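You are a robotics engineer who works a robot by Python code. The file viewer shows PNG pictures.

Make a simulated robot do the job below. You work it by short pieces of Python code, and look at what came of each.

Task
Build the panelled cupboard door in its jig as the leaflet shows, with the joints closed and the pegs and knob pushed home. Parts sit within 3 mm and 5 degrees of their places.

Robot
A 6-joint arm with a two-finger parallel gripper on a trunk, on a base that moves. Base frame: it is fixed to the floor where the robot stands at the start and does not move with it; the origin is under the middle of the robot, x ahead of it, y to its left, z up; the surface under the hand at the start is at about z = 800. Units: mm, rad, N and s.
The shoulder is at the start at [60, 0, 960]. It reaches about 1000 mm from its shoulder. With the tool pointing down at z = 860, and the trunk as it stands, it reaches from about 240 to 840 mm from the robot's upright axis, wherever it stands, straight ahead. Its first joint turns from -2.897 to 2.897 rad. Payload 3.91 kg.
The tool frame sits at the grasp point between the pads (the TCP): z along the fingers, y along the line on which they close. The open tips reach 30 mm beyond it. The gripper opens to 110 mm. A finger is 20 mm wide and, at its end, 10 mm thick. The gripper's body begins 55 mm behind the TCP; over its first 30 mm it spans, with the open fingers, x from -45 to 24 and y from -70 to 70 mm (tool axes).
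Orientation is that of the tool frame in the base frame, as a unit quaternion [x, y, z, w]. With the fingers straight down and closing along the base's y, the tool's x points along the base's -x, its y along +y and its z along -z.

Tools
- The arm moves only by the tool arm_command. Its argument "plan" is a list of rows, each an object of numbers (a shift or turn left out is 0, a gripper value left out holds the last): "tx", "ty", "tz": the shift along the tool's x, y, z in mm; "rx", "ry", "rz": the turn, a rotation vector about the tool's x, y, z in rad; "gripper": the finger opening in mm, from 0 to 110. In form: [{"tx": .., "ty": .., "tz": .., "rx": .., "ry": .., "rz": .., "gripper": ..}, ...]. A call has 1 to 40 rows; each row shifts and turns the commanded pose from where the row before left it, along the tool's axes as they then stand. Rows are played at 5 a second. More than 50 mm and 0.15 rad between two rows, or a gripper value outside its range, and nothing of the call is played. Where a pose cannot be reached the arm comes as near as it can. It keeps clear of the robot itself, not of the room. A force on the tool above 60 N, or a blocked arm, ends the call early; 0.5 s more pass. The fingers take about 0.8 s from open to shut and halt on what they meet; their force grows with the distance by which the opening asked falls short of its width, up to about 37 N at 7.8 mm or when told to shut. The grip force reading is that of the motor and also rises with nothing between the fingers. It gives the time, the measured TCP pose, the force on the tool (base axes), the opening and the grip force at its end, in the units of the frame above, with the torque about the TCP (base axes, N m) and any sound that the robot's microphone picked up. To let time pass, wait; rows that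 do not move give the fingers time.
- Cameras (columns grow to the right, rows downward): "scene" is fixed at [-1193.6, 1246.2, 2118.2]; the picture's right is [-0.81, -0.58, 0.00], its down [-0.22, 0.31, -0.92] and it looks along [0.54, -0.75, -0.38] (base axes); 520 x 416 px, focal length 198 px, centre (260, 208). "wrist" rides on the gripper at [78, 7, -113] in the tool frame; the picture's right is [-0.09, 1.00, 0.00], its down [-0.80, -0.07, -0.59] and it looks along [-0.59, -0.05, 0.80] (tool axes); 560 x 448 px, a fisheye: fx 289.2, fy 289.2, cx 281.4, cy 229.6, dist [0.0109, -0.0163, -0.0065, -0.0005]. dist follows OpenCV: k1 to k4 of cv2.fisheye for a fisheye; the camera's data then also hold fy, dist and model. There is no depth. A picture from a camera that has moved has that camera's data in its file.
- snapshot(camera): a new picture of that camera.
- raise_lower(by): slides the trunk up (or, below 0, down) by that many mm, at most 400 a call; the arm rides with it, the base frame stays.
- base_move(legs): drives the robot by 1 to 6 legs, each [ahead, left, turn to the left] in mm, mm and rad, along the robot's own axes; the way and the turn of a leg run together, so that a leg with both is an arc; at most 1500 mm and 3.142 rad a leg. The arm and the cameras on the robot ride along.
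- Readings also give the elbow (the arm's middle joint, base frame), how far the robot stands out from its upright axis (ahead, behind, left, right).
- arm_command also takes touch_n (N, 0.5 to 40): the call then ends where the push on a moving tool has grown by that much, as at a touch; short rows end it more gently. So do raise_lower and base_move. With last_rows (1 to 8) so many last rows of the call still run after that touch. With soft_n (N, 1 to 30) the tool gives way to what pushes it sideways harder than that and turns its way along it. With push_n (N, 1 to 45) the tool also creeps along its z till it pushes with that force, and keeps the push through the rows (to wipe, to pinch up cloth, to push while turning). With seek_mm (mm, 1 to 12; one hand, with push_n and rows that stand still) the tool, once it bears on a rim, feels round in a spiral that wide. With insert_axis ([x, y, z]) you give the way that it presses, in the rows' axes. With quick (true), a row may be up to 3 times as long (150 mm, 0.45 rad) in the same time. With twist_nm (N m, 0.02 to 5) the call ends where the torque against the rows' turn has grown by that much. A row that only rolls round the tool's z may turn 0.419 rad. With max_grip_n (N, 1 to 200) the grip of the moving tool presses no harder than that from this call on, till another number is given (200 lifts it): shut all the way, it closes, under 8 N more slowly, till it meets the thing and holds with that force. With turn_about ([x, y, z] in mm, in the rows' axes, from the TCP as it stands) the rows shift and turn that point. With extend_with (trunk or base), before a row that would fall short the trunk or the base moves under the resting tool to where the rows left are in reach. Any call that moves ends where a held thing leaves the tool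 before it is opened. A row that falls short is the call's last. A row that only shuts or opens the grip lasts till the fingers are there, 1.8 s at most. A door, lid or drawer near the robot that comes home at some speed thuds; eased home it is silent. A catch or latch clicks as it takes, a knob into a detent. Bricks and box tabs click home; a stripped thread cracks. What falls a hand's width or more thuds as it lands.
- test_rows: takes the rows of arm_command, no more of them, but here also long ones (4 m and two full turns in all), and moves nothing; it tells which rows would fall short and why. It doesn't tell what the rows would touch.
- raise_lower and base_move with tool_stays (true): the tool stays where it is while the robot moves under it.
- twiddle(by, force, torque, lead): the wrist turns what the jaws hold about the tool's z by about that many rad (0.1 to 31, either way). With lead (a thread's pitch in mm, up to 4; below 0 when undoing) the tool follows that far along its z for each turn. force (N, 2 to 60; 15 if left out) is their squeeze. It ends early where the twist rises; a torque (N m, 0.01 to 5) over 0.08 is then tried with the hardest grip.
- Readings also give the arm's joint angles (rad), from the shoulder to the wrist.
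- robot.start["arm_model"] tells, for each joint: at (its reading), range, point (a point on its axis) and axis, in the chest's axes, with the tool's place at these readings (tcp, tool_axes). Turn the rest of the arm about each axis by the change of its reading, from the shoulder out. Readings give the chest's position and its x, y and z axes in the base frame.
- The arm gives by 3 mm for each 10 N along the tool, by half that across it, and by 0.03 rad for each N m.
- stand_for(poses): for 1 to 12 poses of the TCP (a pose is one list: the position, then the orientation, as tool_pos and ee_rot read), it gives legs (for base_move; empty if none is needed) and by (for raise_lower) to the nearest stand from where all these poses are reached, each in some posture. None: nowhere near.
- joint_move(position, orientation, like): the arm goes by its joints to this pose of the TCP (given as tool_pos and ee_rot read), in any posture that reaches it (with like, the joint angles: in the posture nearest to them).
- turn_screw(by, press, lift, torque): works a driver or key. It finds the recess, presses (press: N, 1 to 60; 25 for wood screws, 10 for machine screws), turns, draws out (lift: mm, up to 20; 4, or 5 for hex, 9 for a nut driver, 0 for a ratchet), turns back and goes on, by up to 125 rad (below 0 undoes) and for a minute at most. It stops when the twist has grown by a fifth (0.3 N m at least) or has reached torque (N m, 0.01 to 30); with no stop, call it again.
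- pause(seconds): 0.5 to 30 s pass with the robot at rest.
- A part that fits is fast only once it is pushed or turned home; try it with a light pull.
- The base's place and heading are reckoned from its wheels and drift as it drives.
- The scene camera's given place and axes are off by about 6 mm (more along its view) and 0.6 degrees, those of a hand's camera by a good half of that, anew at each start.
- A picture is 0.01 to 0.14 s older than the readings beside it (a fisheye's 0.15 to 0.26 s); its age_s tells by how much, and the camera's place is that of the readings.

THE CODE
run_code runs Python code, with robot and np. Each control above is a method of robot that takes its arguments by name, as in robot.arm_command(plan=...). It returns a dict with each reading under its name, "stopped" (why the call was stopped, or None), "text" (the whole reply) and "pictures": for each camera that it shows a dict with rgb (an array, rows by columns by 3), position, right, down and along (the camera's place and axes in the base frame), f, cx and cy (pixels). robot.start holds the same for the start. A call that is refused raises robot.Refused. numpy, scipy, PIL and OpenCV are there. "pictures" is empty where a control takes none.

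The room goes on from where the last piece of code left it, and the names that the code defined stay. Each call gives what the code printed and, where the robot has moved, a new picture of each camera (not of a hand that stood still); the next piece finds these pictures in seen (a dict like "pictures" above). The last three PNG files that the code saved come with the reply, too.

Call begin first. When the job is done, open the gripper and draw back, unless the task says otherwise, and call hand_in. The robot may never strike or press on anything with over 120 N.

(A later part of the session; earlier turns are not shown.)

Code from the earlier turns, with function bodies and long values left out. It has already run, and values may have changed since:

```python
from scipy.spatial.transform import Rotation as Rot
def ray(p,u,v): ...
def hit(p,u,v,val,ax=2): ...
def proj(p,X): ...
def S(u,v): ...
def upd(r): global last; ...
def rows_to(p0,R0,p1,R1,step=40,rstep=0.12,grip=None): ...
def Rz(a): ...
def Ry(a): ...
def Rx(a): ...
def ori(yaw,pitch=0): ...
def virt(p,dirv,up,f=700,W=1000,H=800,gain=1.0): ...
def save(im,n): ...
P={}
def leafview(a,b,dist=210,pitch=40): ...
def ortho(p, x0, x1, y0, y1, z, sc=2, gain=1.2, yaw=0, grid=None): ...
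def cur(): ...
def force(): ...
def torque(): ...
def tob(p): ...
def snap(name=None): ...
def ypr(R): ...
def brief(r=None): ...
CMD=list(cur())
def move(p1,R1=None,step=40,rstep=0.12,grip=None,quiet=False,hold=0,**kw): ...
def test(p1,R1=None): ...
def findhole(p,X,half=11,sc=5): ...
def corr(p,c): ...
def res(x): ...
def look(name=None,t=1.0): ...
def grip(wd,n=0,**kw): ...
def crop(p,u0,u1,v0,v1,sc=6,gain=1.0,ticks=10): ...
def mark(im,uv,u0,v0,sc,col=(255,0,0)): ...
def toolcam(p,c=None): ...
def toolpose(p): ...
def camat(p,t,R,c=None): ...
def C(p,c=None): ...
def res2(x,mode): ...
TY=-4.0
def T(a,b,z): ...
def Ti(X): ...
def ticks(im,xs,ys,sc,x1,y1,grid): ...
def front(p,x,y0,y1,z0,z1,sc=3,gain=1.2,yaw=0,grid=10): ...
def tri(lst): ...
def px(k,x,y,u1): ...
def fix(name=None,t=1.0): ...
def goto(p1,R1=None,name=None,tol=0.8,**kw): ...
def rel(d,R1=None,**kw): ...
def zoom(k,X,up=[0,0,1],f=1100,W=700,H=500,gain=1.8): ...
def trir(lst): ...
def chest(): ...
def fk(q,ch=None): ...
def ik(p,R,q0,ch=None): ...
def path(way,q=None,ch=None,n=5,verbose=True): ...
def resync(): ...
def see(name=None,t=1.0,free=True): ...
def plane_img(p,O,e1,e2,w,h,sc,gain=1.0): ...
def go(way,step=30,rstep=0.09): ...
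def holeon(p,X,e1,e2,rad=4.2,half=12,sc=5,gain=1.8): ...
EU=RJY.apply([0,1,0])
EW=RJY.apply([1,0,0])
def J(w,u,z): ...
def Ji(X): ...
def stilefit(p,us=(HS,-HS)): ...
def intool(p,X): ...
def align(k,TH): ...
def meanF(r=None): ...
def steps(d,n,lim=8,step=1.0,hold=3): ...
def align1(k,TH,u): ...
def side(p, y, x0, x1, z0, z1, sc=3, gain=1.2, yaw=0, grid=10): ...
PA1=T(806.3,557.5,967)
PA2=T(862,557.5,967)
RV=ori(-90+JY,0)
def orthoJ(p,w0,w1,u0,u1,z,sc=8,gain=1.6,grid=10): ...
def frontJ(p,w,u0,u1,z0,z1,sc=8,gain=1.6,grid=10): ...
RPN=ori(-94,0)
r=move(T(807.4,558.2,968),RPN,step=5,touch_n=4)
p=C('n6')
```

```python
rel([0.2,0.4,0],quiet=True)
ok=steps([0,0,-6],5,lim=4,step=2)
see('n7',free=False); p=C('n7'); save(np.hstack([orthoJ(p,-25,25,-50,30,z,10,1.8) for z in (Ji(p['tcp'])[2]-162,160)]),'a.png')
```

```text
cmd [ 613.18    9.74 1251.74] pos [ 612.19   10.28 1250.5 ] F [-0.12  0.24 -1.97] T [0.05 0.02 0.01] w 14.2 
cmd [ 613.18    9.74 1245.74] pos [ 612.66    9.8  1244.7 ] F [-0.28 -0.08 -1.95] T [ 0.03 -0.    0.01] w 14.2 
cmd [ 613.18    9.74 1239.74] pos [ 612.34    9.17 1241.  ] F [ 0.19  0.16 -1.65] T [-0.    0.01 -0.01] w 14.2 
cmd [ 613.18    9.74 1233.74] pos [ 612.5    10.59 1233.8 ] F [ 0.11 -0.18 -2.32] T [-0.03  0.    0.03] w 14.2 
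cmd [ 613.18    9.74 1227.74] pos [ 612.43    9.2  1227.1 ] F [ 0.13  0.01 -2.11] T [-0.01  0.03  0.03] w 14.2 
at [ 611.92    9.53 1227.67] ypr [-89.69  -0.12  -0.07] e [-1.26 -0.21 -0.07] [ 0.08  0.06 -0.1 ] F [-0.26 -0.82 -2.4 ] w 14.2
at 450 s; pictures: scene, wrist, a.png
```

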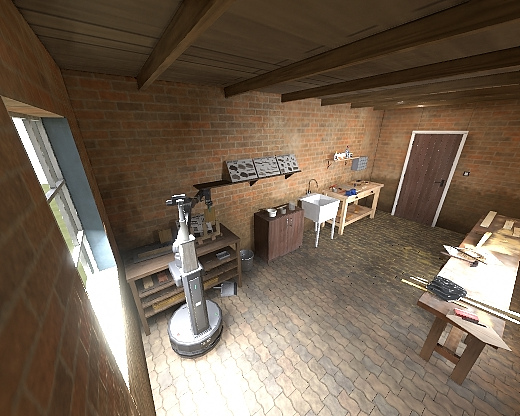

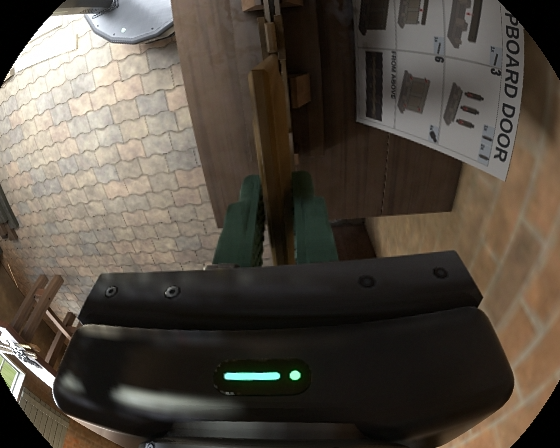

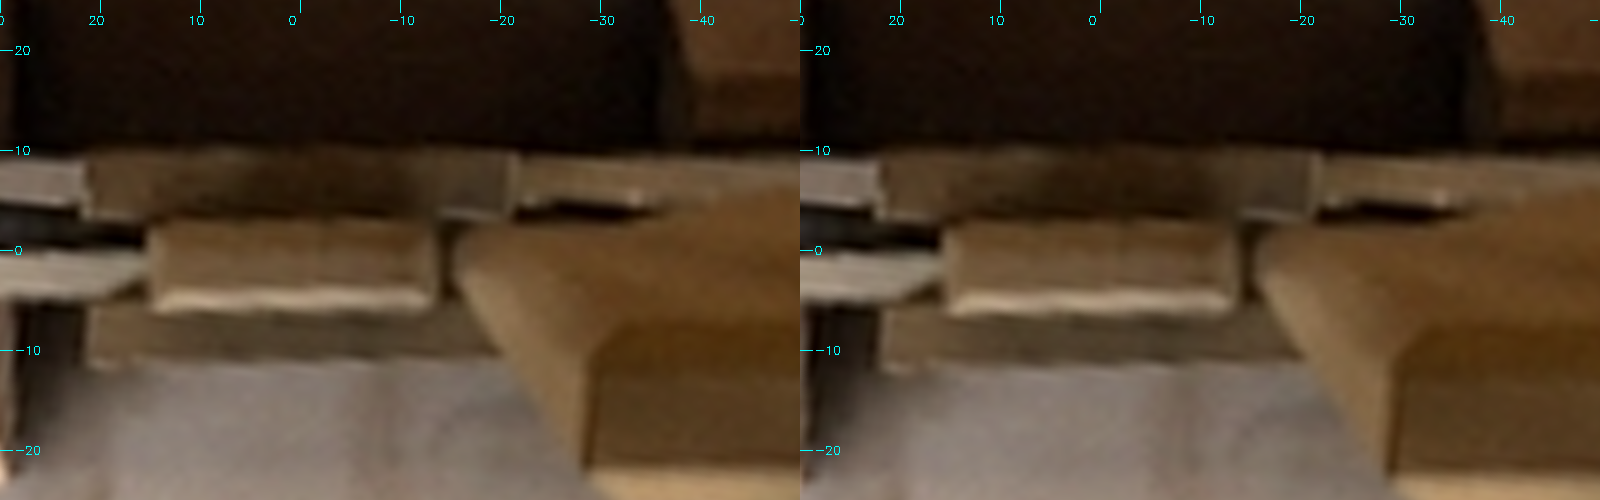

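```python
ok=steps([0,0,-2.5],6,lim=4,step=1.25)
if ok: ok=steps([0,0,-12],12,lim=5,step=3)
```

```text
cmd [ 613.18    9.74 1225.24] pos [ 613.08   11.41 1225.5 ] F [ 0.29 -0.41 -2.32] T [-0.02 -0.02  0.  ] w 14.2 
cmd [ 613.18    9.74 1222.74] pos [ 614.24    9.79 1222.7 ] F [ 0.19 -0.01 -2.12] T [-0.03 -0.01  0.02] w 14.2 
cmd [ 613.18    9.74 1220.24] pos [ 613.35    9.61 1220.9 ] F [-0.06  0.43 -2.01] T [-0.01  0.02  0.  ] w 14.2 
cmd [ 613.18    9.74 1217.74] pos [ 613.73   10.05 1217.6 ] F [ 0.02 -0.09 -2.01] T [0. 0. 0.] w 14.2 
cmd [ 613.18    9.74 1215.24] pos [ 612.09    9.93 1216.8 ] F [ 0.54 -0.43 -1.92] T [ 0.01 -0.02  0.04] w 14.2 
cmd [ 613.18    9.74 1212.74] pos [ 613.17   10.49 1213.7 ] F [-0.01 -0.1  -2.08] T [ 0.   -0.04 -0.01] w 14.2 
cmd [ 613.18    9.74 1200.74] pos [ 613.73    9.41 1201.5 ] F [-0.09  0.12 -1.84] T [-0.01  0.01  0.01] w 14.2 
cmd [ 613.18    9.74 1188.74] pos [ 612.22   10.18 1189.2 ] F [ 0.19  0.36 -1.88] T [-0.   -0.05  0.01] w 14.2 
cmd [ 613.18    9.74 1176.74] pos [ 612.72    9.93 1177.4 ] F [-0.36 -0.14 -2.08] T [-0.03 -0.02  0.  ] w 14.2 
cmd [ 613.18    9.74 1164.74] pos [ 613.07   10.15 1165.6 ] F [ 0.08 -0.09 -1.92] T [0.   0.   0.01] w 14.2 
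cmd [ 613.18    9.74 1152.74] pos [ 613.52   11.34 1153.7 ] F [ 0.15  0.21 -2.08] T [-0.03  0.   -0.01] w 14.2 
cmd [ 613.18    9.74 1140.74] pos [ 612.68    8.76 1141.9 ] F [ 0.13  0.05 -2.3 ] T [ 0.04 -0.01  0.03] w 14.2 
cmd [ 613.18    9.74 1128.74] pos [ 612.7    10.97 1130.3 ] F [ 0.11  0.21 -2.08] T [0.01 0.   0.04] w 14.2 
cmd [ 613.18    9.74 1116.74] pos [ 612.22   10.18 1116.7 ] F [ 0.76 -0.34 -2.5 ] T [ 0.02 -0.08  0.02] w 14.2 
cmd [ 613.18    9.74 1104.74] pos [ 612.12   10.15 1105.4 ] F [ 0.67 -0.26 -1.56] T [-0.02 -0.11  0.07] w 14.2 
cmd [ 613.18    9.74 1092.74] pos [ 612.35   11.07 1092.5 ] F [ 0.25 -0.26 -2.29] T [ 0.03 -0.01  0.02] w 14.2 
cmd [ 613.18    9.74 1080.74] pos [ 613.14   11.22 1082.3 ] F [ 0.24  0.01 -1.74] T [-0.02 -0.08  0.01] w 14.2 
cmd [ 613.18    9.74 1068.74] pos [ 613.35    9.29 1069.  ] F [ 0.32 -0.02 -1.98] T [-0.03 -0.02 -0.02] w 14.2
at 475 s; pictures: scene, wrist
```

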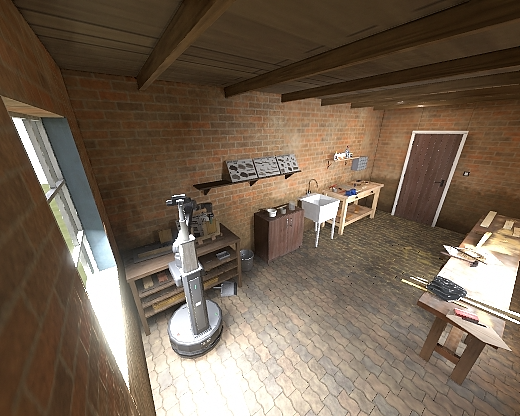

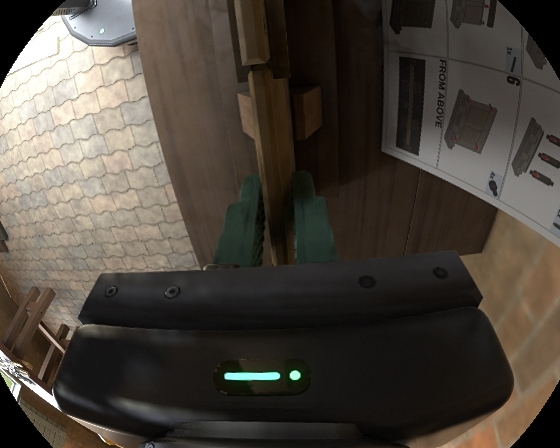

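```python
ok=steps([0,0,-2],12,lim=7,step=1)
```

```text
cmd [ 613.18    9.74 1066.74] pos [ 612.9     8.41 1068.  ] F [ 0.13 -0.04 -1.71] T [-0.03 -0.07  0.06] w 14.2 
cmd [ 613.18    9.74 1064.74] pos [ 612.41   10.25 1067.5 ] F [ 0.89 -0.25 -1.68] T [ 0.01 -0.12  0.03] w 14.2 
cmd [ 613.18    9.74 1062.74] pos [ 613.23   10.3  1064.7 ] F [ 0.57  0.33 -1.75] T [-0.03 -0.04  0.06] w 14.2 
cmd [ 613.18    9.74 1060.74] pos [ 613.2    10.71 1061.1 ] F [ 1.05 -0.05 -1.67] T [-0.05 -0.08  0.03] w 14.2 
cmd [ 613.18    9.74 1058.74] pos [ 611.71   10.44 1059.  ] F [ 0.55 -0.21 -1.89] T [ 0.01 -0.09  0.05] w 14.2 
cmd [ 613.18    9.74 1056.74] pos [ 612.44   10.47 1056.2 ] F [ 0.27  0.46 -1.85] T [ 0.02 -0.04  0.01] w 14.2 
cmd [ 613.18    9.74 1054.74] pos [ 612.88   10.08 1055.3 ] F [ 0.32 -0.13 -1.96] T [-0.02 -0.04 -0.02] w 14.2 
cmd [ 613.18    9.74 1052.74] pos [ 613.57    9.89 1053.3 ] F [ 0.56  0.03 -1.46] T [-0.   -0.09  0.04] w 14.2 
cmd [ 613.18    9.74 1050.74] pos [ 613.48    9.86 1053.2 ] F [ 0.42 -2.34  4.37] T [ 0.07 -0.05  0.04] w 14.2 
cmd [ 613.18    9.74 1048.74] pos [ 613.29    9.8  1053.2 ] F [ 0.88 -0.1   8.74] T [ 0.11 -0.08  0.03] w 14.2
at 486 s; pictures: scene, wrist
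```

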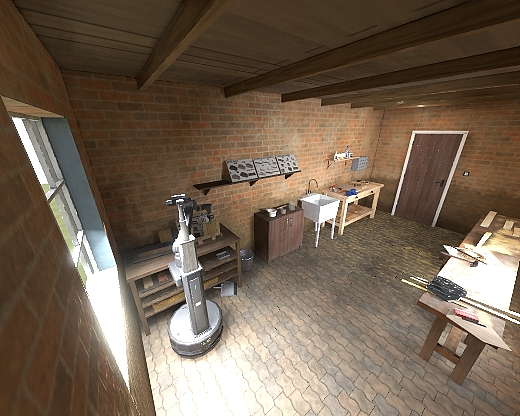

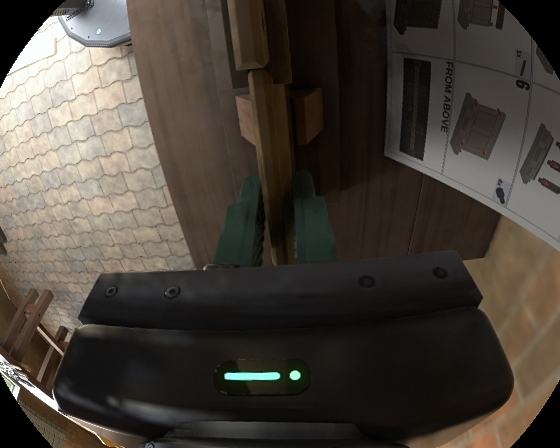

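```python
rel([0,0,3.5],step=1,hold=2,quiet=True); grip(36,1)
rel([0,0,110],step=15,quiet=True)
ok=go([([640,400,1180],ori(-90,0)),(PA2+[0,0,110],RPN)]); see()
move(PA2+[0,0,55],RPN,step=15,quiet=True); see('o1')
save(np.vstack([ortho(C('o1'),835,890,470,650,981.5,7,2,TY,10)]),'a.png'); print(Ti(CMD[0]),Ti(C('o1')['tcp']))
```

```text
t 488.6 pos [ 612.4     8.98 1053.2 ] ypr [-89.73  -0.19   0.14] F [-0.48 -0.15  0.4 ] T [ 0.02 -0.03  0.02] w 36.2 gf 0.1 
   | mean force: [0.26, -0.39, 0.92]
at [ 897.6   497.65 1077.57] ypr [-93.96  -0.28  -0.09] e [-1.19  1.64  0.57] [0.28 0.07 0.04] F [ 0.07  1.07 -0.3 ] w 36.2
at [ 896.9   497.32 1022.92] ypr [-93.96  -0.26   0.  ] e [-1.89  1.31  0.92] [ 0.26 -0.02  0.04] F [-0.12  0.7   0.4 ] w 36.2
[ 861.51  557.79 1022.23] [ 860.03  558.67 1022.92]
at 500 s; pictures: scene, wrist, a.png
```

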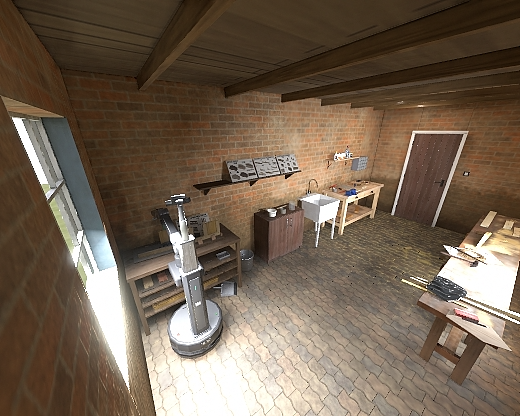

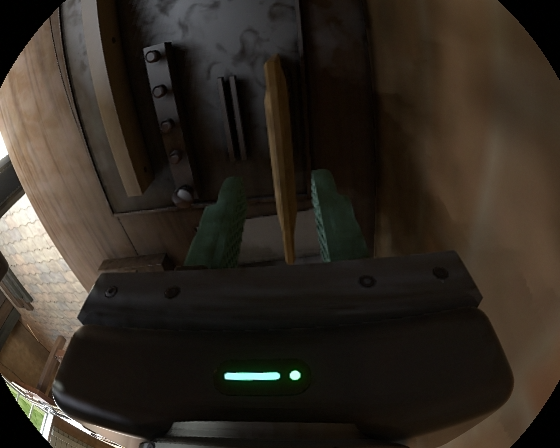

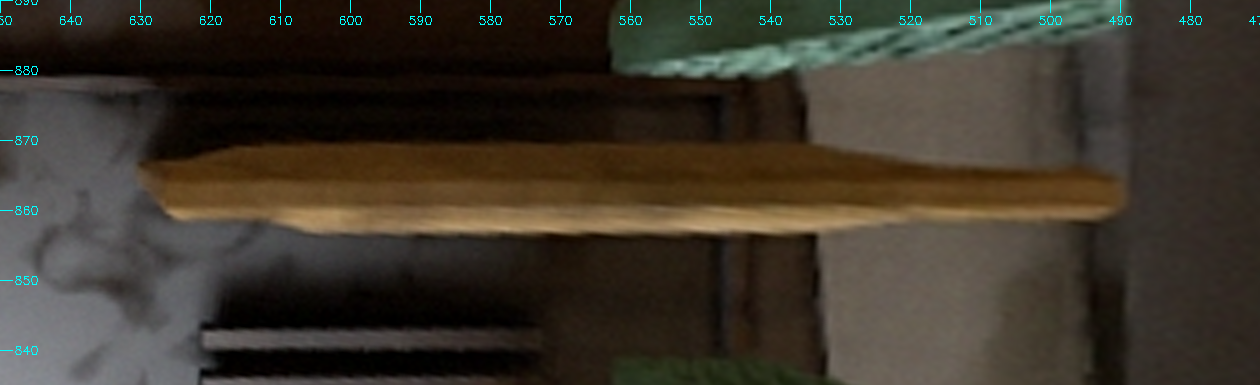

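```python
r=move(T(863.5,557.3,967.5),RPN,step=5,touch_n=4)
if not r['stopped']:
    grip(0,2); see('o3',free=False); print(torque())
    if steps([0,0,8],3,lim=6,step=2):
        ok=go([(T(855,558,1080),RPN),([740,470,1200],ori(-92,0)),([620,420,1280],ori(-90,0)),(J(0,84,378),RV)])
        see('o5')
        move(J(0,84,358),RV,step=5,quiet=True); see('o6')
        p=C('o6'); print(Ji(p['position']),Ji(CMD[0]))
        save(np.hstack([orthoJ(p,-25,25,118,198,z,10,1.8) for z in (Ji(p['tcp'])[2]-162,160)]),'a.png')
```

```text
t 503.0 pos [901.18 495.85 968.6 ] ypr [-93.92  -0.32  -0.06] F [0.41 0.03 0.3 ] T [-0.    0.01  0.  ] w 36.2 gf 0.0 
t 504.1 pos [901.37 496.23 968.3 ] ypr [-94.02   0.19  -0.13] F [ 0.05 -1.14  1.  ] T [0.01 0.   0.  ] w 14.3 gf 37.2 
   | mean force: [-0.1, -0.4, 0.71]
at [900.45 496.72 968.68] ypr [-94.02   0.24  -0.19] e [0.18 1.01 1.18] [-0.23  0.21 -0.02] F [-0.04 -0.54  1.2 ] w 14.3
[-0.   -0.03 -0.03]
cmd [900.27 495.71 975.5 ] pos [901.47 496.57 975.5 ] F [ 0.25  0.2  -1.62] T [-0.01 -0.   -0.06] w 14.3 
cmd [900.27 495.71 983.5 ] pos [901.03 496.32 984.7 ] F [-0.32  0.21 -2.02] T [0.   0.02 0.01] w 14.3 
cmd [900.27 495.71 991.5 ] pos [900.46 497.09 991.4 ] F [-0.09 -0.09 -1.75] T [-0.02  0.    0.  ] w 14.3 
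at [ 610.92  179.1  1279.05] ypr [-89.49  -0.13   0.06] e [-0.99  1.8   1.05] [ 0.13 -0.06  0.04] F [ 0.82  0.06 -1.6 ] w 14.3
at [ 612.31  177.04 1258.51] ypr [-89.42  -0.12   0.06] e [ 0.4  -0.25  0.51] [ 0.12 -0.06  0.11] F [-0.5   0.57 -1.1 ] w 14.3
[  8.9  159.29 471.17] [  0.1   83.94 358.13]
at 522 s; pictures: scene, wrist, a.png
```

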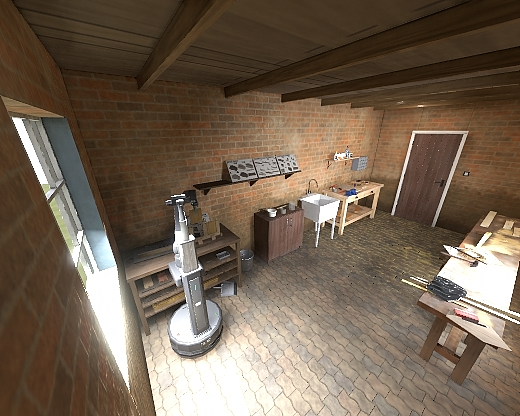

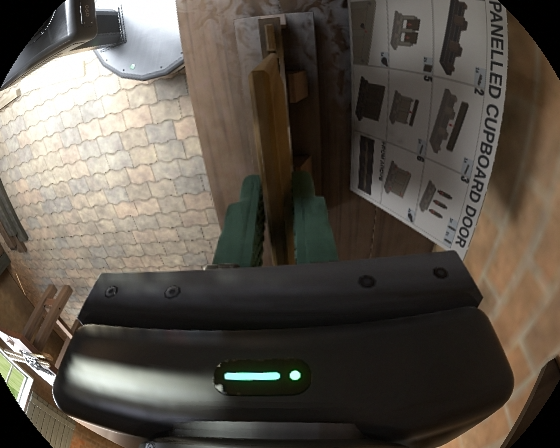

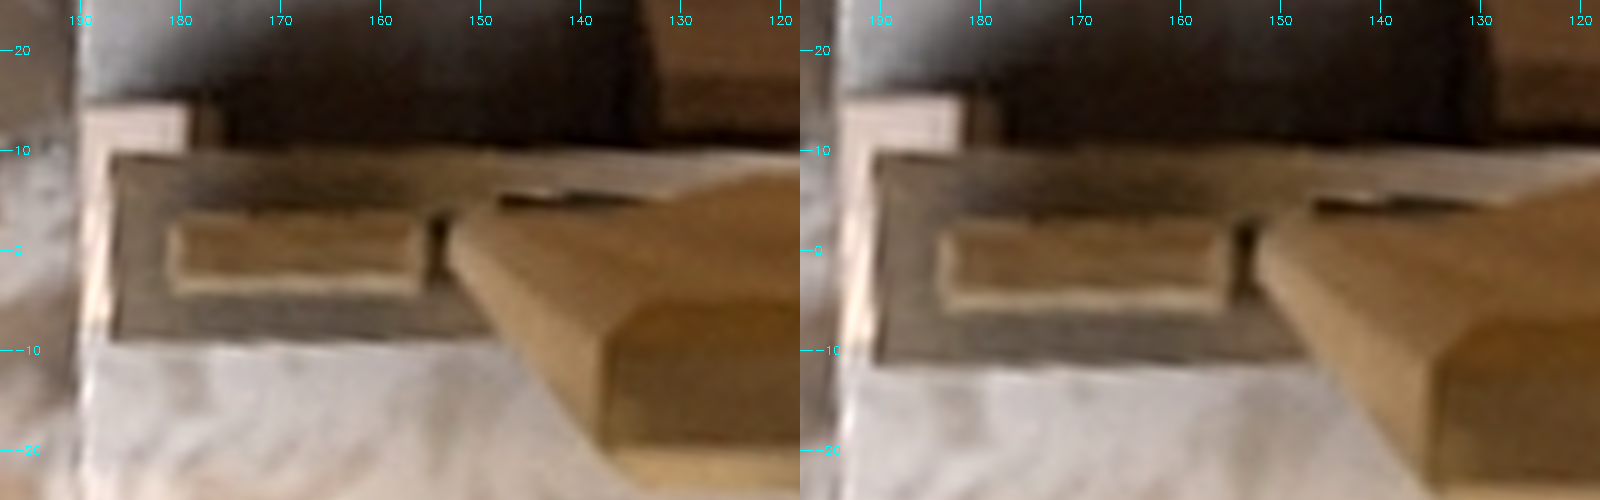

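```python
rel([-1.4,0,0],quiet=True)
ok=steps([0,0,-6],5,lim=4,step=2)
see('o7',free=False); p=C('o7'); save(np.hstack([orthoJ(p,-25,25,118,198,z,10,1.8) for z in (Ji(p['tcp'])[2]-162,160)]),'a.png')
```

```text
cmd [ 610.61  177.23 1252.13] pos [ 610.32  176.54 1251.9 ] F [-0.23 -0.08 -2.14] T [-0.02 -0.02  0.  ] w 14.3 
cmd [ 610.61  177.23 1246.13] pos [ 610.51  176.6  1244.8 ] F [-0.1  -0.16 -2.04] T [0.01 0.   0.03] w 14.3 
cmd [ 610.61  177.23 1240.13] pos [ 611.24  177.26 1241.9 ] F [ 0.05  0.03 -2.  ] T [ 0.02 -0.02 -0.01] w 14.3 
cmd [ 610.61  177.23 1234.13] pos [ 610.87  178.4  1233.  ] F [-0.2  -0.15 -1.75] T [ 0.   -0.01 -0.02] w 14.3 
cmd [ 610.61  177.23 1228.13] pos [ 612.29  177.92 1229.1 ] F [ 0.08 -0.13 -2.06] T [0.03 0.02 0.05] w 14.3 
at [ 611.42  176.85 1229.08] ypr [-89.47  -0.09   0.04] e [ 0.8  -0.38  0.95] [ 0.06 -0.02  0.03] F [-0.06  0.19 -1.9 ] w 14.3
at 530 s; pictures: scene, wrist, a.png
```

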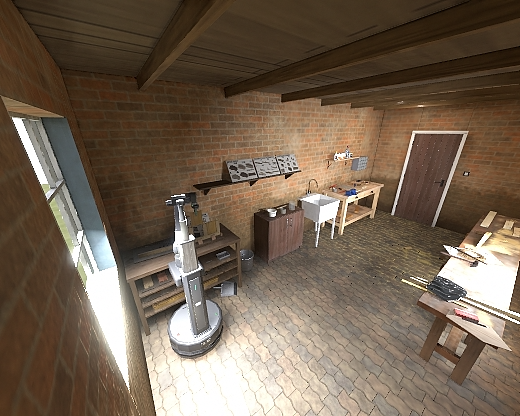

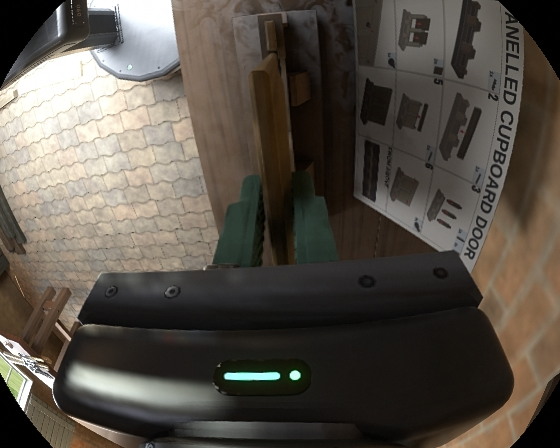

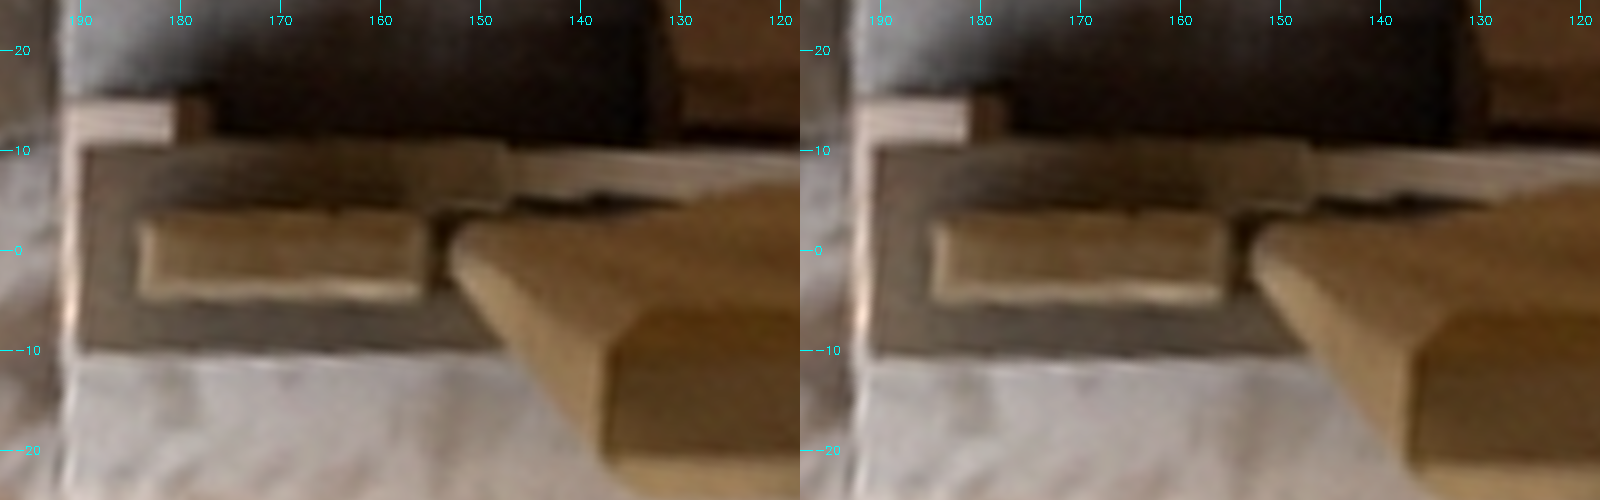

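```python
ok=steps([0,0,-2.5],6,lim=4,step=1.25)
if ok: ok=steps([0,0,-12],12,lim=5,step=3)
if ok: ok=steps([0,0,-2],12,lim=7,step=1)
```

```text
cmd [ 610.61  177.23 1225.63] pos [ 610.48  177.33 1225.9 ] F [ 0.23 -0.26 -1.96] T [-0.03  0.02 -0.03] w 14.3 
cmd [ 610.61  177.23 1223.13] pos [ 612.18  175.99 1223.4 ] F [-0.15  0.06 -1.86] T [-0.06 -0.02  0.03] w 14.3 
cmd [ 610.61  177.23 1220.63] pos [ 611.37  177.51 1221.4 ] F [-0.17 -0.07 -1.93] T [-0.03  0.01  0.  ] w 14.3 
cmd [ 610.61  177.23 1218.13] pos [ 611.17  176.18 1218.1 ] F [ 0.18  0.13 -1.91] T [-0.01 -0.03  0.  ] w 14.3 
cmd [ 610.61  177.23 1215.63] pos [ 611.12  177.64 1215.8 ] F [ 0.43  0.07 -1.96] T [-0.04 -0.    0.03] w 14.3 
cmd [ 610.61  177.23 1213.13] pos [ 610.92  176.63 1214.2 ] F [ 0.39 -0.29 -1.93] T [ 0.03 -0.01  0.  ] w 14.3 
cmd [ 610.61  177.23 1201.13] pos [ 610.13  177.43 1203.8 ] F [ 0.11  0.44 -1.61] T [0.03 0.02 0.02] w 14.3 
cmd [ 610.61  177.23 1189.13] pos [ 610.64  177.8  1190.9 ] F [ 0.48  0.12 -1.97] T [-0.05 -0.03  0.01] w 14.3 
cmd [ 610.61  177.23 1177.13] pos [ 610.76  176.47 1178.6 ] F [ 0.14  0.17 -2.11] T [ 0.02 -0.   -0.02] w 14.3 
cmd [ 610.61  177.23 1165.13] pos [ 611.4   177.42 1165.5 ] F [ 0.07  0.   -1.68] T [-0.03  0.01 -0.04] w 14.3 
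cmd [ 610.61  177.23 1153.13] pos [ 611.43  177.64 1153.8 ] F [ 0.05  0.16 -1.86] T [ 0.02 -0.03 -0.04] w 14.3 
cmd [ 610.61  177.23 1141.13] pos [ 609.98  177.9  1142.5 ] F [ 0.15 -0.19 -2.07] T [-0.   -0.02  0.02] w 14.3 
cmd [ 610.61  177.23 1129.13] pos [ 611.18  177.45 1129.7 ] F [ 0.14 -0.18 -1.67] T [-0.01 -0.04  0.01] w 14.3 
cmd [ 610.61  177.23 1117.13] pos [ 611.65  177.6  1117.9 ] F [ 0.17  0.25 -2.27] T [ 0.02  0.01 -0.01] w 14.3 
cmd [ 610.61  177.23 1105.13] pos [ 610.73  177.2  1106.1 ] F [ 0.45 -0.16 -2.27] T [ 0.    0.   -0.01] w 14.3 
cmd [ 610.61  177.23 1093.13] pos [ 610.92  176.63 1093.8 ] F [ 0.06 -0.03 -2.45] T [ 0.03 -0.03 -0.02] w 14.3 
cmd [ 610.61  177.23 1081.13] pos [ 611.8   175.86 1082.8 ] F [ 0.13 -0.04 -2.03] T [ 0.01 -0.03 -0.03] w 14.3 
cmd [ 610.61  177.23 1069.13] pos [ 612.06  176.68 1069.8 ] F [-0.14  0.3  -1.87] T [-0.   -0.02  0.01] w 14.3 
cmd [ 610.61  177.23 1067.13] pos [ 611.56  177.26 1069.  ] F [ 0.7   0.1  -1.87] T [-0.01 -0.07 -0.01] w 14.3 
cmd [ 610.61  177.23 1065.13] pos [ 611.38  175.2  1065.6 ] F [ 0.26  0.07 -1.95] T [-0.05 -0.03 -0.01] w 14.3 
cmd [ 610.61  177.23 1063.13] pos [ 611.52  176.4  1064.7 ] F [ 0.28  0.33 -2.04] T [0.01 0.   0.  ] w 14.3 
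cmd [ 610.61  177.23 1061.13] pos [ 612.23  178.11 1063.7 ] F [-0.11  0.12 -1.97] T [ 0.   -0.07 -0.03] w 14.3 
cmd [ 610.61  177.23 1059.13] pos [ 611.76  175.33 1059.8 ] F [-0.12  0.19 -1.86] T [-0.01 -0.    0.  ] w 14.3 
cmd [ 610.61  177.23 1057.13] pos [ 610.45  177.11 1059.2 ] F [ 0.36 -0.14 -1.93] T [ 0.   -0.14  0.01] w 14.3 
cmd [ 610.61  177.23 1055.13] pos [ 612.98  177.4  1056.1 ] F [ 1.11  0.52 -1.73] T [ 0.07 -0.14 -0.03] w 14.3 
cmd [ 610.61  177.23 1053.13] pos [ 611.28  177.8  1055.2 ] F [ 0.32  1.22 -2.18] T [ 0.07 -0.05  0.02] w 14.3 
cmd [ 610.61  177.23 1051.13] pos [ 612.06  177.32 1054.4 ] F [0.39 2.11 2.01] T [ 0.01 -0.11  0.  ] w 14.3 
cmd [ 610.61  177.23 1049.13] pos [ 612.06  177.32 1054.4 ] F [-0.08  0.4   6.9 ] T [ 0.04 -0.07 -0.03] w 14.3 
cmd [ 610.61  177.23 1047.13] pos [ 611.62  177.38 1054.4 ] F [ 0.55  0.12 11.64] T [ 0.11 -0.09 -0.01] w 14.3
at 567 s; pictures: scene, wrist
```

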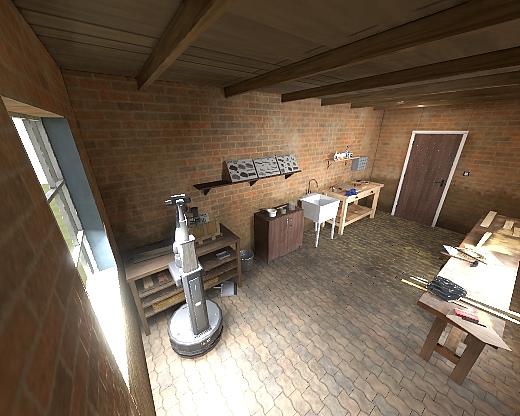

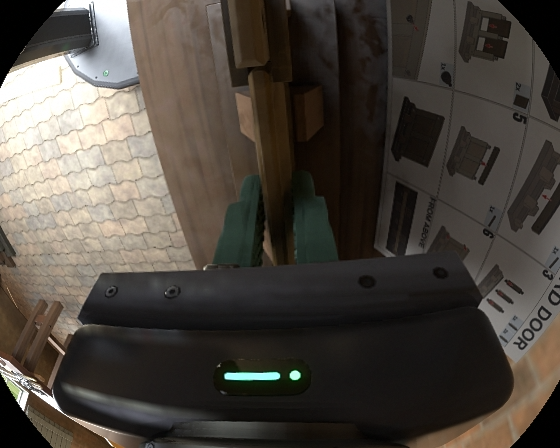

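```python
rel([0,0,5],step=1,hold=2,quiet=True); grip(40,1)
rel([0,0,90],step=15,quiet=True); grip(110)
go([(J(0,100,240),RV)]); see('w1')
go([(J(0,-70,240),RV)]); see('w2')
go([(J(0,-220,240),RV)]); see('w3')
save(np.vstack([orthoJ(C(k),-20,20,u-135,u+35,162,8) for k,u in [('w1',168),('w2',0)]]+[orthoJ(C('w3'),-20,20,-220,-50,162,8)]),'a.png')
for k in ['w1','w2','w3']: print(Ji(C(k)['position']))
```

```text
t 569.0 pos [ 612.13  177.76 1052.8 ] ypr [-89.57   0.07   0.09] F [-0.15  0.79  0.  ] T [-0.02 -0.01 -0.01] w 40.3 gf 0.1 
   | mean force: [0.34, 0.48, -0.01]
t 571.6 pos [ 611.08  177.42 1143.  ] ypr [-89.5    0.02  -0.16] F [-0.16 -0.16 -0.2 ] T [-0.04  0.01  0.  ] w 109.8 gf 0.1 
   | mean force: [-0.17, 0.2, 0.06]
at [ 611.4   192.71 1141.17] ypr [-89.51   0.02  -0.08] e [-0.38 -0.59  1.17] [-0.02  0.08  0.02] F [-0.29 -0.73 -0.2 ] w 109.8
at [ 613.46   23.22 1140.43] ypr [-89.51  -0.04  -0.11] e [ 0.29 -0.08  0.43] [0.04 0.11 0.02] F [ 0.38 -0.19  0.2 ] w 109.8
at [ 614.27 -125.87 1141.76] ypr [-89.51   0.    -0.1 ] e [-0.13  0.82  1.76] [-0.01  0.1   0.02] F [-0.48 -0.47 -0.1 ] w 109.8
[  8.51 175.22 353.62]
[  9.24   5.6  352.96]
[   8.81 -143.41  354.23]
at 578 s; pictures: scene, wrist, a.png
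```

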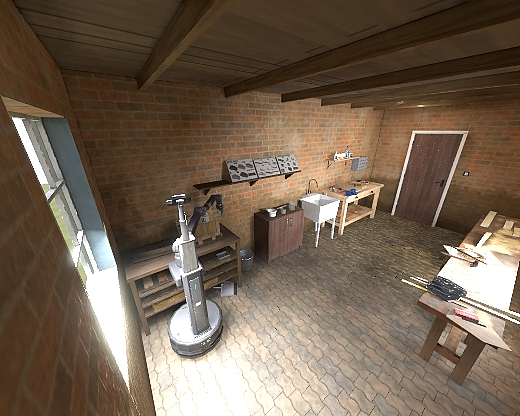

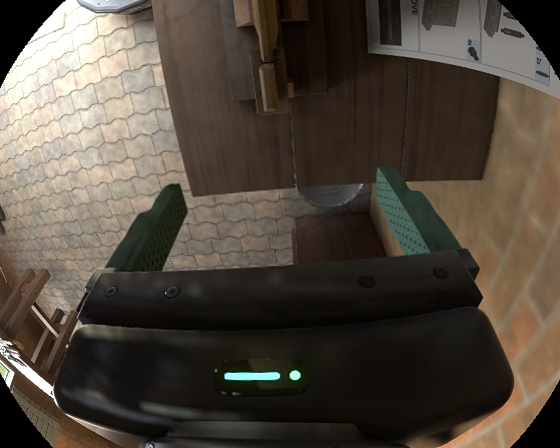

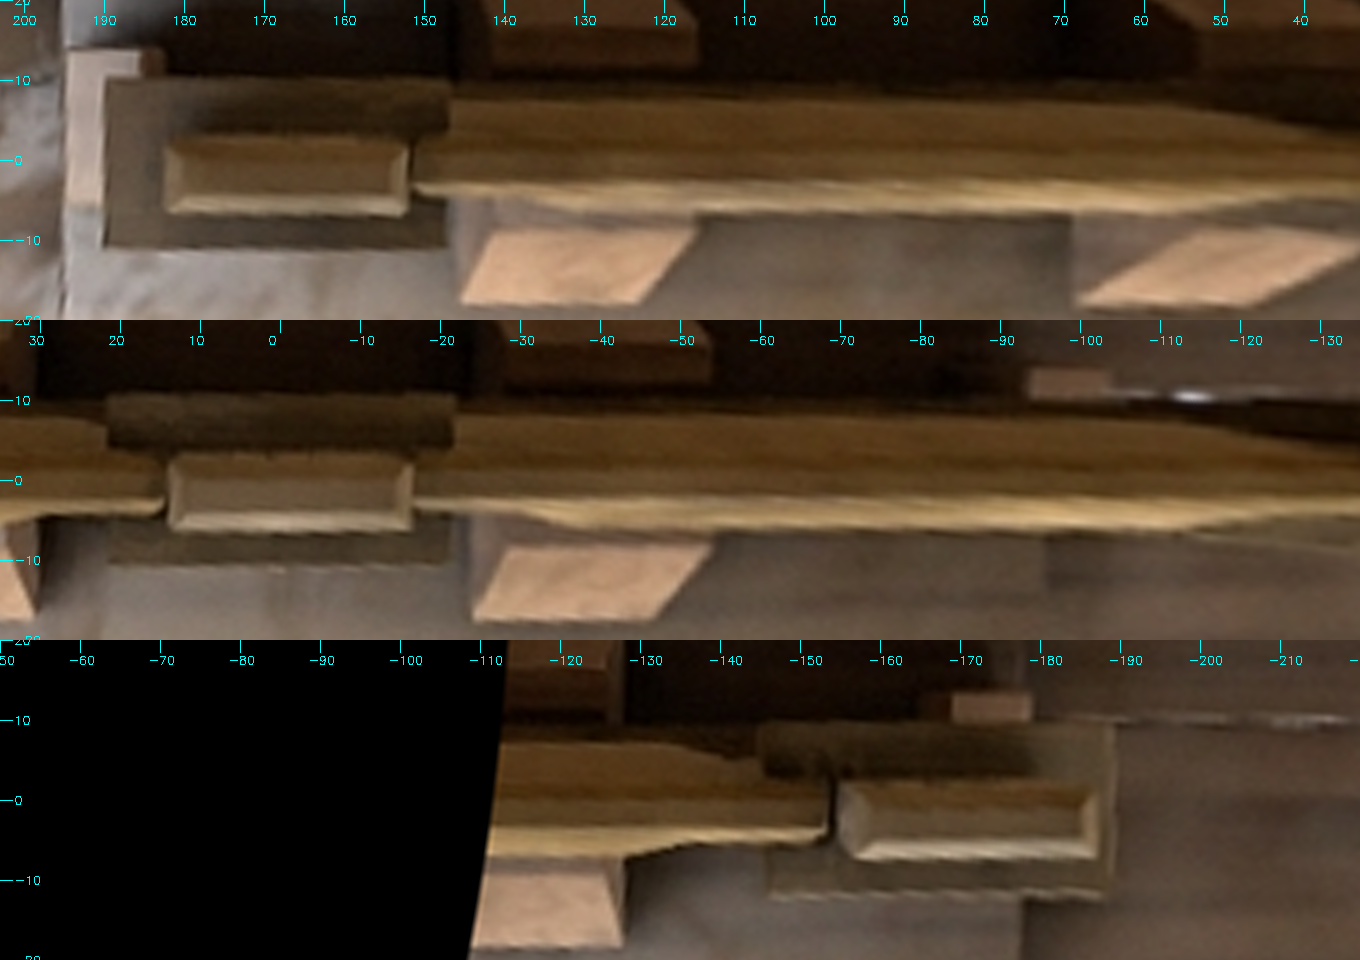

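```python
ok=go([(J(-20,-100,270),RV),([620,400,1170],ori(-60,0)),(T(690,682,980),ori(-4,0))]); see('ts1')
save(np.vstack([ortho(C('ts1'),640,710,480,885,850.5,3.8,1.6,TY,10)]),'a.png')
go([(T(676,682.1,960),RPN)]); grip(42); see()
move(T(675.7,682.1,900),RPN,step=15,quiet=True); see('ts2')
save(np.vstack([ortho(C('ts2'),640,710,600,800,850.5,7,1.6,TY,10)]),'b.png'); print(Ti(CMD[0]),Ti(C('ts2')['tcp']))
```

```text
at [736.73 632.34 979.1 ] ypr [-3.94  0.25 -0.35] e [ 0.84  0.13 -0.9 ] [-0.37 -0.23  0.06] F [-0.31  0.32  0.6 ] w 109.8
t 593.1 pos [723.01 632.9  959.7 ] ypr [-94.02   0.25  -0.03] F [ 0.69 -0.83 -0.3 ] T [0.   0.02 0.  ] w 41.6 gf 0.0 
   | mean force: [-0.1, 0.13, -0.02]
at [722.75 632.36 959.36] ypr [-93.99   0.23   0.01] e [ 0.82 -0.92 -0.64] [-0.23  0.01  0.01] F [-0.03  0.1  -0.4 ] w 41.6
at [722.39 632.62 898.98] ypr [-93.95   0.26   0.04] e [ 0.75 -0.68 -1.02] [-0.26 -0.02  0.05] F [-0.28  0.54  0.2 ] w 41.6
[675.9  681.94 899.74] [676.5  681.47 898.98]
at 596 s; pictures: scene, wrist, a.png, b.png
```

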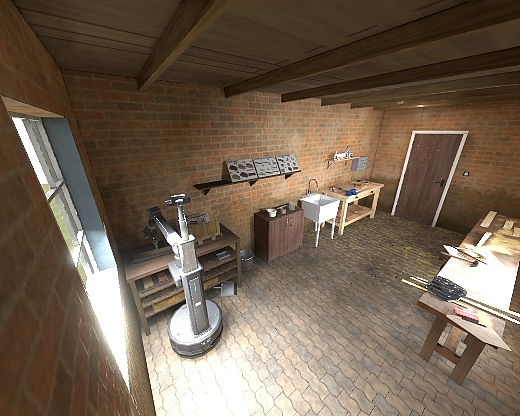

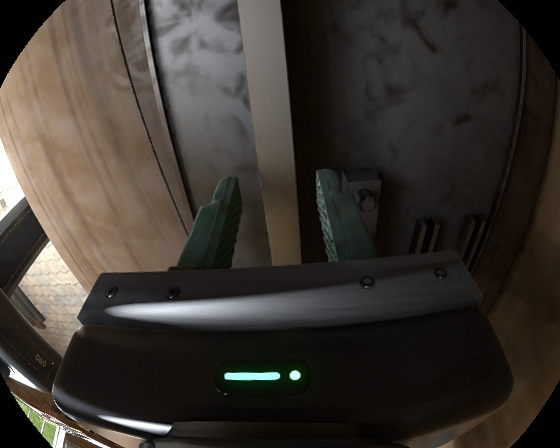

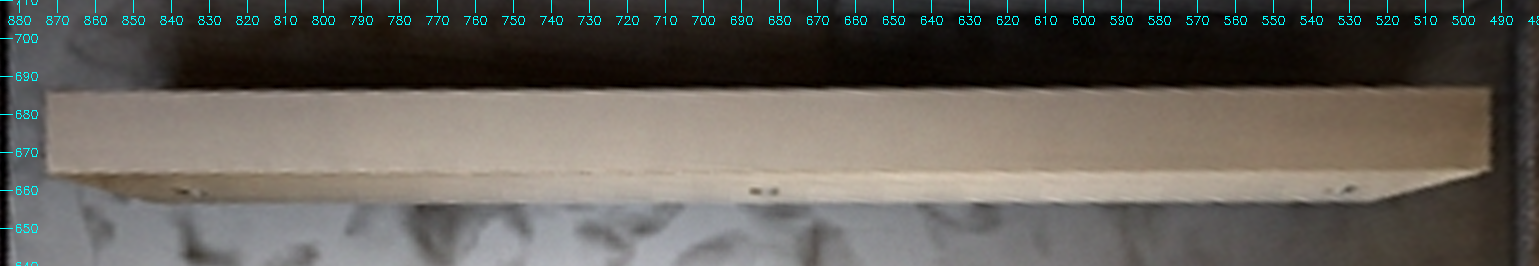

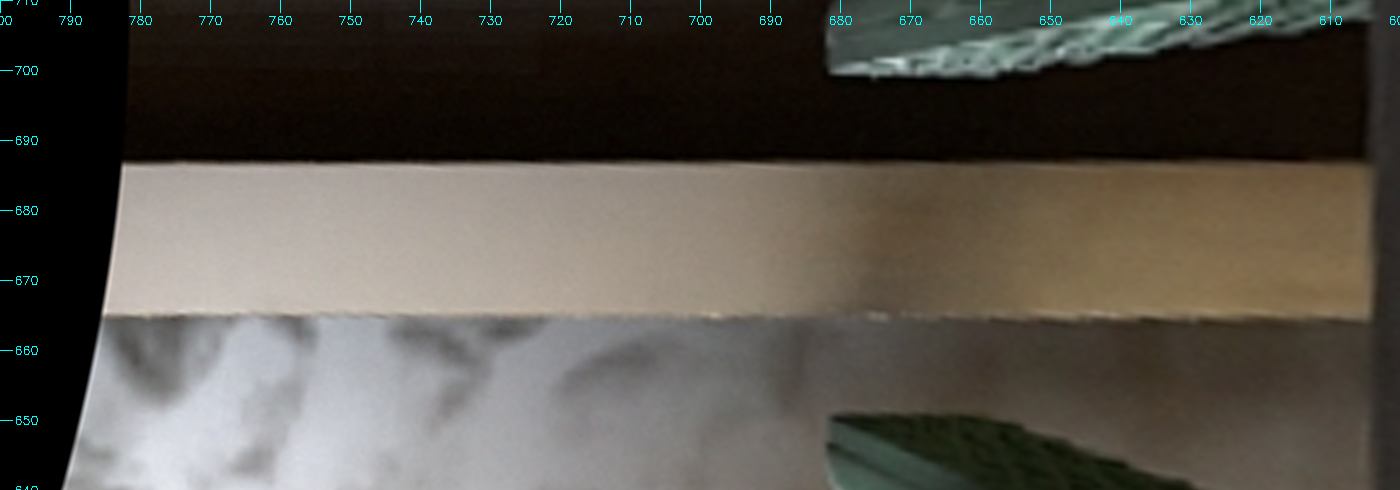

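```python
r=move(T(675.3,682.8,851.5),RPN,step=5,touch_n=4)
if not r['stopped']:
    see('ts3',free=False); grip(0,2); see('ts4',free=False); print(torque(),Ti(C('ts3')['tcp']),Ti(C('ts4')['tcp']))
    rel([0,0,30],step=6); see('ts5',free=False); print(torque())
    ok=go([(T(660,682,1000),RPN),([640,600,1170],ori(-91,0)),(J(-25,200,265),RV),(J(-25,0,265),RV)])
    see('ts6'); move(J(-25,0,243),RV,step=5,quiet=True); see('ts7')
    p=C('ts7'); print(Ji(p['position']))
    save(np.vstack([orthoJ(p,-50,20,-60,130,z,7,1.8) for z in (243,160)]),'a.png')
```

```text
t 598.9 pos [721.84 632.94 850.4 ] ypr [-94.02   0.25  -0.03] F [-0.12  0.38  0.2 ] T [ 0.01  0.03 -0.02] w 41.6 gf 0.1 
at [721.26 633.21 851.  ] ypr [-94.01   0.22   0.02] e [-0.02 -0.82 -0.5 ] [-0.23 -0.01 -0.01] F [-0.28  1.17  0.5 ] w 41.6
t 601.1 pos [721.75 633.22 850.7 ] ypr [-94.02  -0.1    0.06] F [-0.98  0.1   0.  ] T [ 0.05 -0.06 -0.05] w 21.8 gf 36.2 
   | mean force: [-0.28, 0.3, -0.08]
at [721.22 633.44 851.16] ypr [-93.97   0.03   0.11] e [-0.06 -0.59 -0.34] [-0.04 -0.11  0.03] F [ 0.22 -0.67  0.4 ] w 21.8
[-0.28  0.03  0.01] [675.34 681.98 851.  ] [675.28 682.21 851.16]
t 603.4 pos [721.84 632.94 880.7 ] ypr [-94.02   0.06   0.1 ] F [-0.2  -0.69 -1.2 ] T [-0.   -0.03  0.03] w 21.8 gf 36.4 
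at [721.45 633.26 880.65] ypr [-93.97   0.08   0.09] e [ 0.16 -0.77 -0.85] [-0.09 -0.08  0.03] F [-0.57  0.13 -0.7 ] w 21.8
[-0.01  0.01 -0.02]
at [ 587.08   92.64 1162.95] ypr [-89.37  -0.21   0.07] e [-0.52 -0.46 -2.05] [ 0.22 -0.07  0.16] F [ 0.41  0.03 -1.4 ] w 21.8
at [ 587.98   91.56 1140.71] ypr [-89.39  -0.2    0.06] e [ 0.38 -1.53 -2.29] [ 0.21 -0.05  0.14] F [ 0.1   0.98 -1.5 ] w 21.8
[-16.16  73.84 353.48]
at 616 s; pictures: scene, wrist, a.png
```

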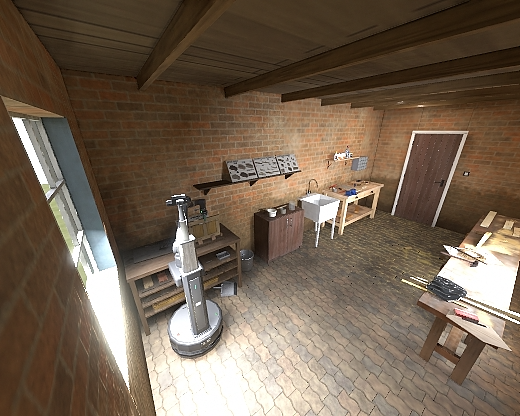

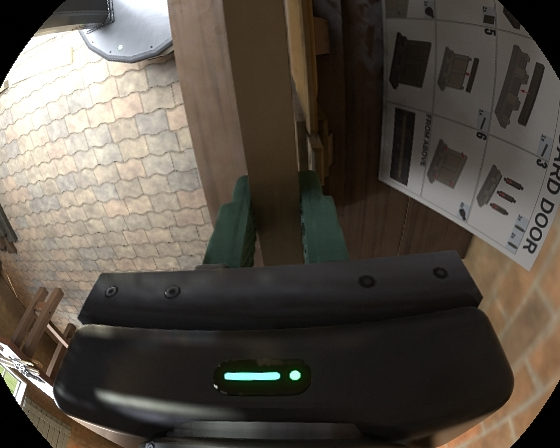

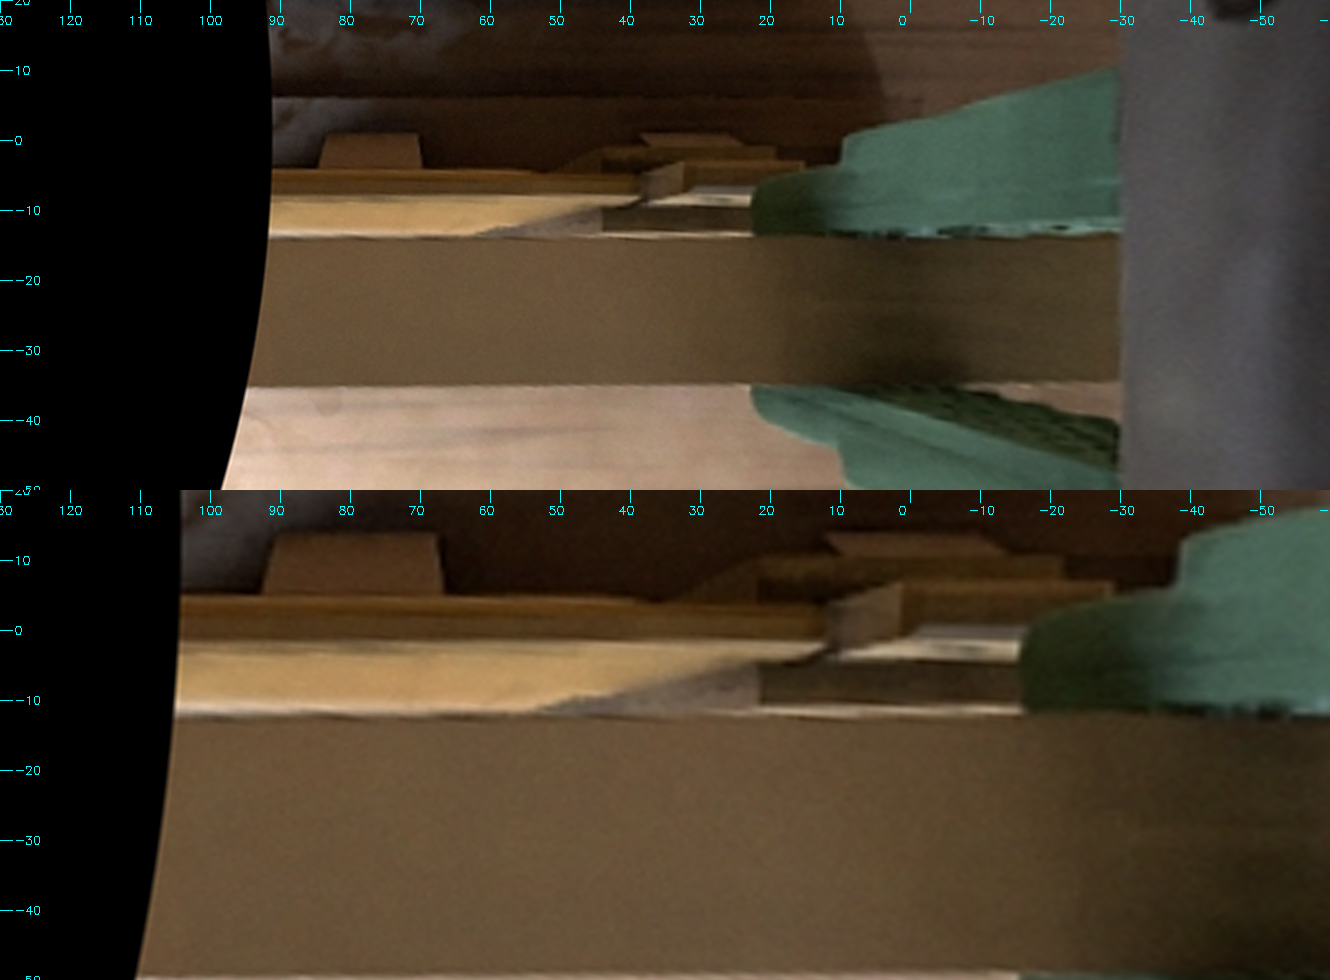

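```python
Rn=Rot.from_rotvec(np.radians([-0.17,0,-0.1]))*CMD[1]
rel(24.5*EW+1.0*EU,Rn,step=5,quiet=True); see('ts8',free=False); print(Ji(C('ts8')['tcp']))
ok=steps([0,0,-2],10,lim=4,step=1)
```

```text
at [ 611.74   92.71 1139.89] ypr [-89.33  -0.16   0.03] e [-0.45 -1.2  -2.54] [ 0.28 -0.01  0.27] F [ 0.73  0.66 -2.1 ] w 21.8
[ -0.87  -0.58 239.89]
cmd [ 612.19   93.91 1140.43] pos [ 612.     94.34 1139.3 ] F [-0.14  0.18 -1.34] T [-0.03 -0.02  0.  ] w 21.8 
cmd [ 612.19   93.91 1138.43] pos [ 611.77   93.42 1136.2 ] F [-0.01  0.16 -1.67] T [0.   0.   0.01] w 21.8 
cmd [ 612.19   93.91 1136.43] pos [ 611.45   92.79 1135.9 ] F [-0.05 -0.04 -1.41] T [0.02 0.01 0.01] w 21.8 
cmd [ 612.19   93.91 1134.43] pos [ 611.26   92.73 1133.6 ] F [ 0.04 -0.11 -1.54] T [-0.02 -0.01  0.02] w 21.8 
cmd [ 612.19   93.91 1132.43] pos [ 612.47   93.86 1131.1 ] F [-0.09  0.15 -1.35] T [0.   0.02 0.07] w 21.8 
cmd [ 612.19   93.91 1130.43] pos [ 612.94   93.06 1131.5 ] F [ 0.12 -0.08 -1.67] T [-0.01  0.02  0.04] w 21.8 
cmd [ 612.19   93.91 1128.43] pos [ 611.51   92.28 1127.2 ] F [ 0.1   0.12 -1.71] T [0.02 0.02 0.01] w 21.8 
cmd [ 612.19   93.91 1126.43] pos [ 612.18   92.5  1126.  ] F [ 0.16 -0.14 -1.69] T [ 0.02 -0.03  0.03] w 21.8 
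cmd [ 612.19   93.91 1124.43] pos [ 612.    93.7 1123.1] F [-0.16  0.07 -1.54] T [-0.02 -0.02  0.04] w 21.8 
cmd [ 612.19   93.91 1122.43] pos [ 612.84   92.08 1121.2 ] F [ 0.48  0.1  -1.63] T [-0.01 -0.    0.01] w 21.8
at 629 s; pictures: scene, wrist
```

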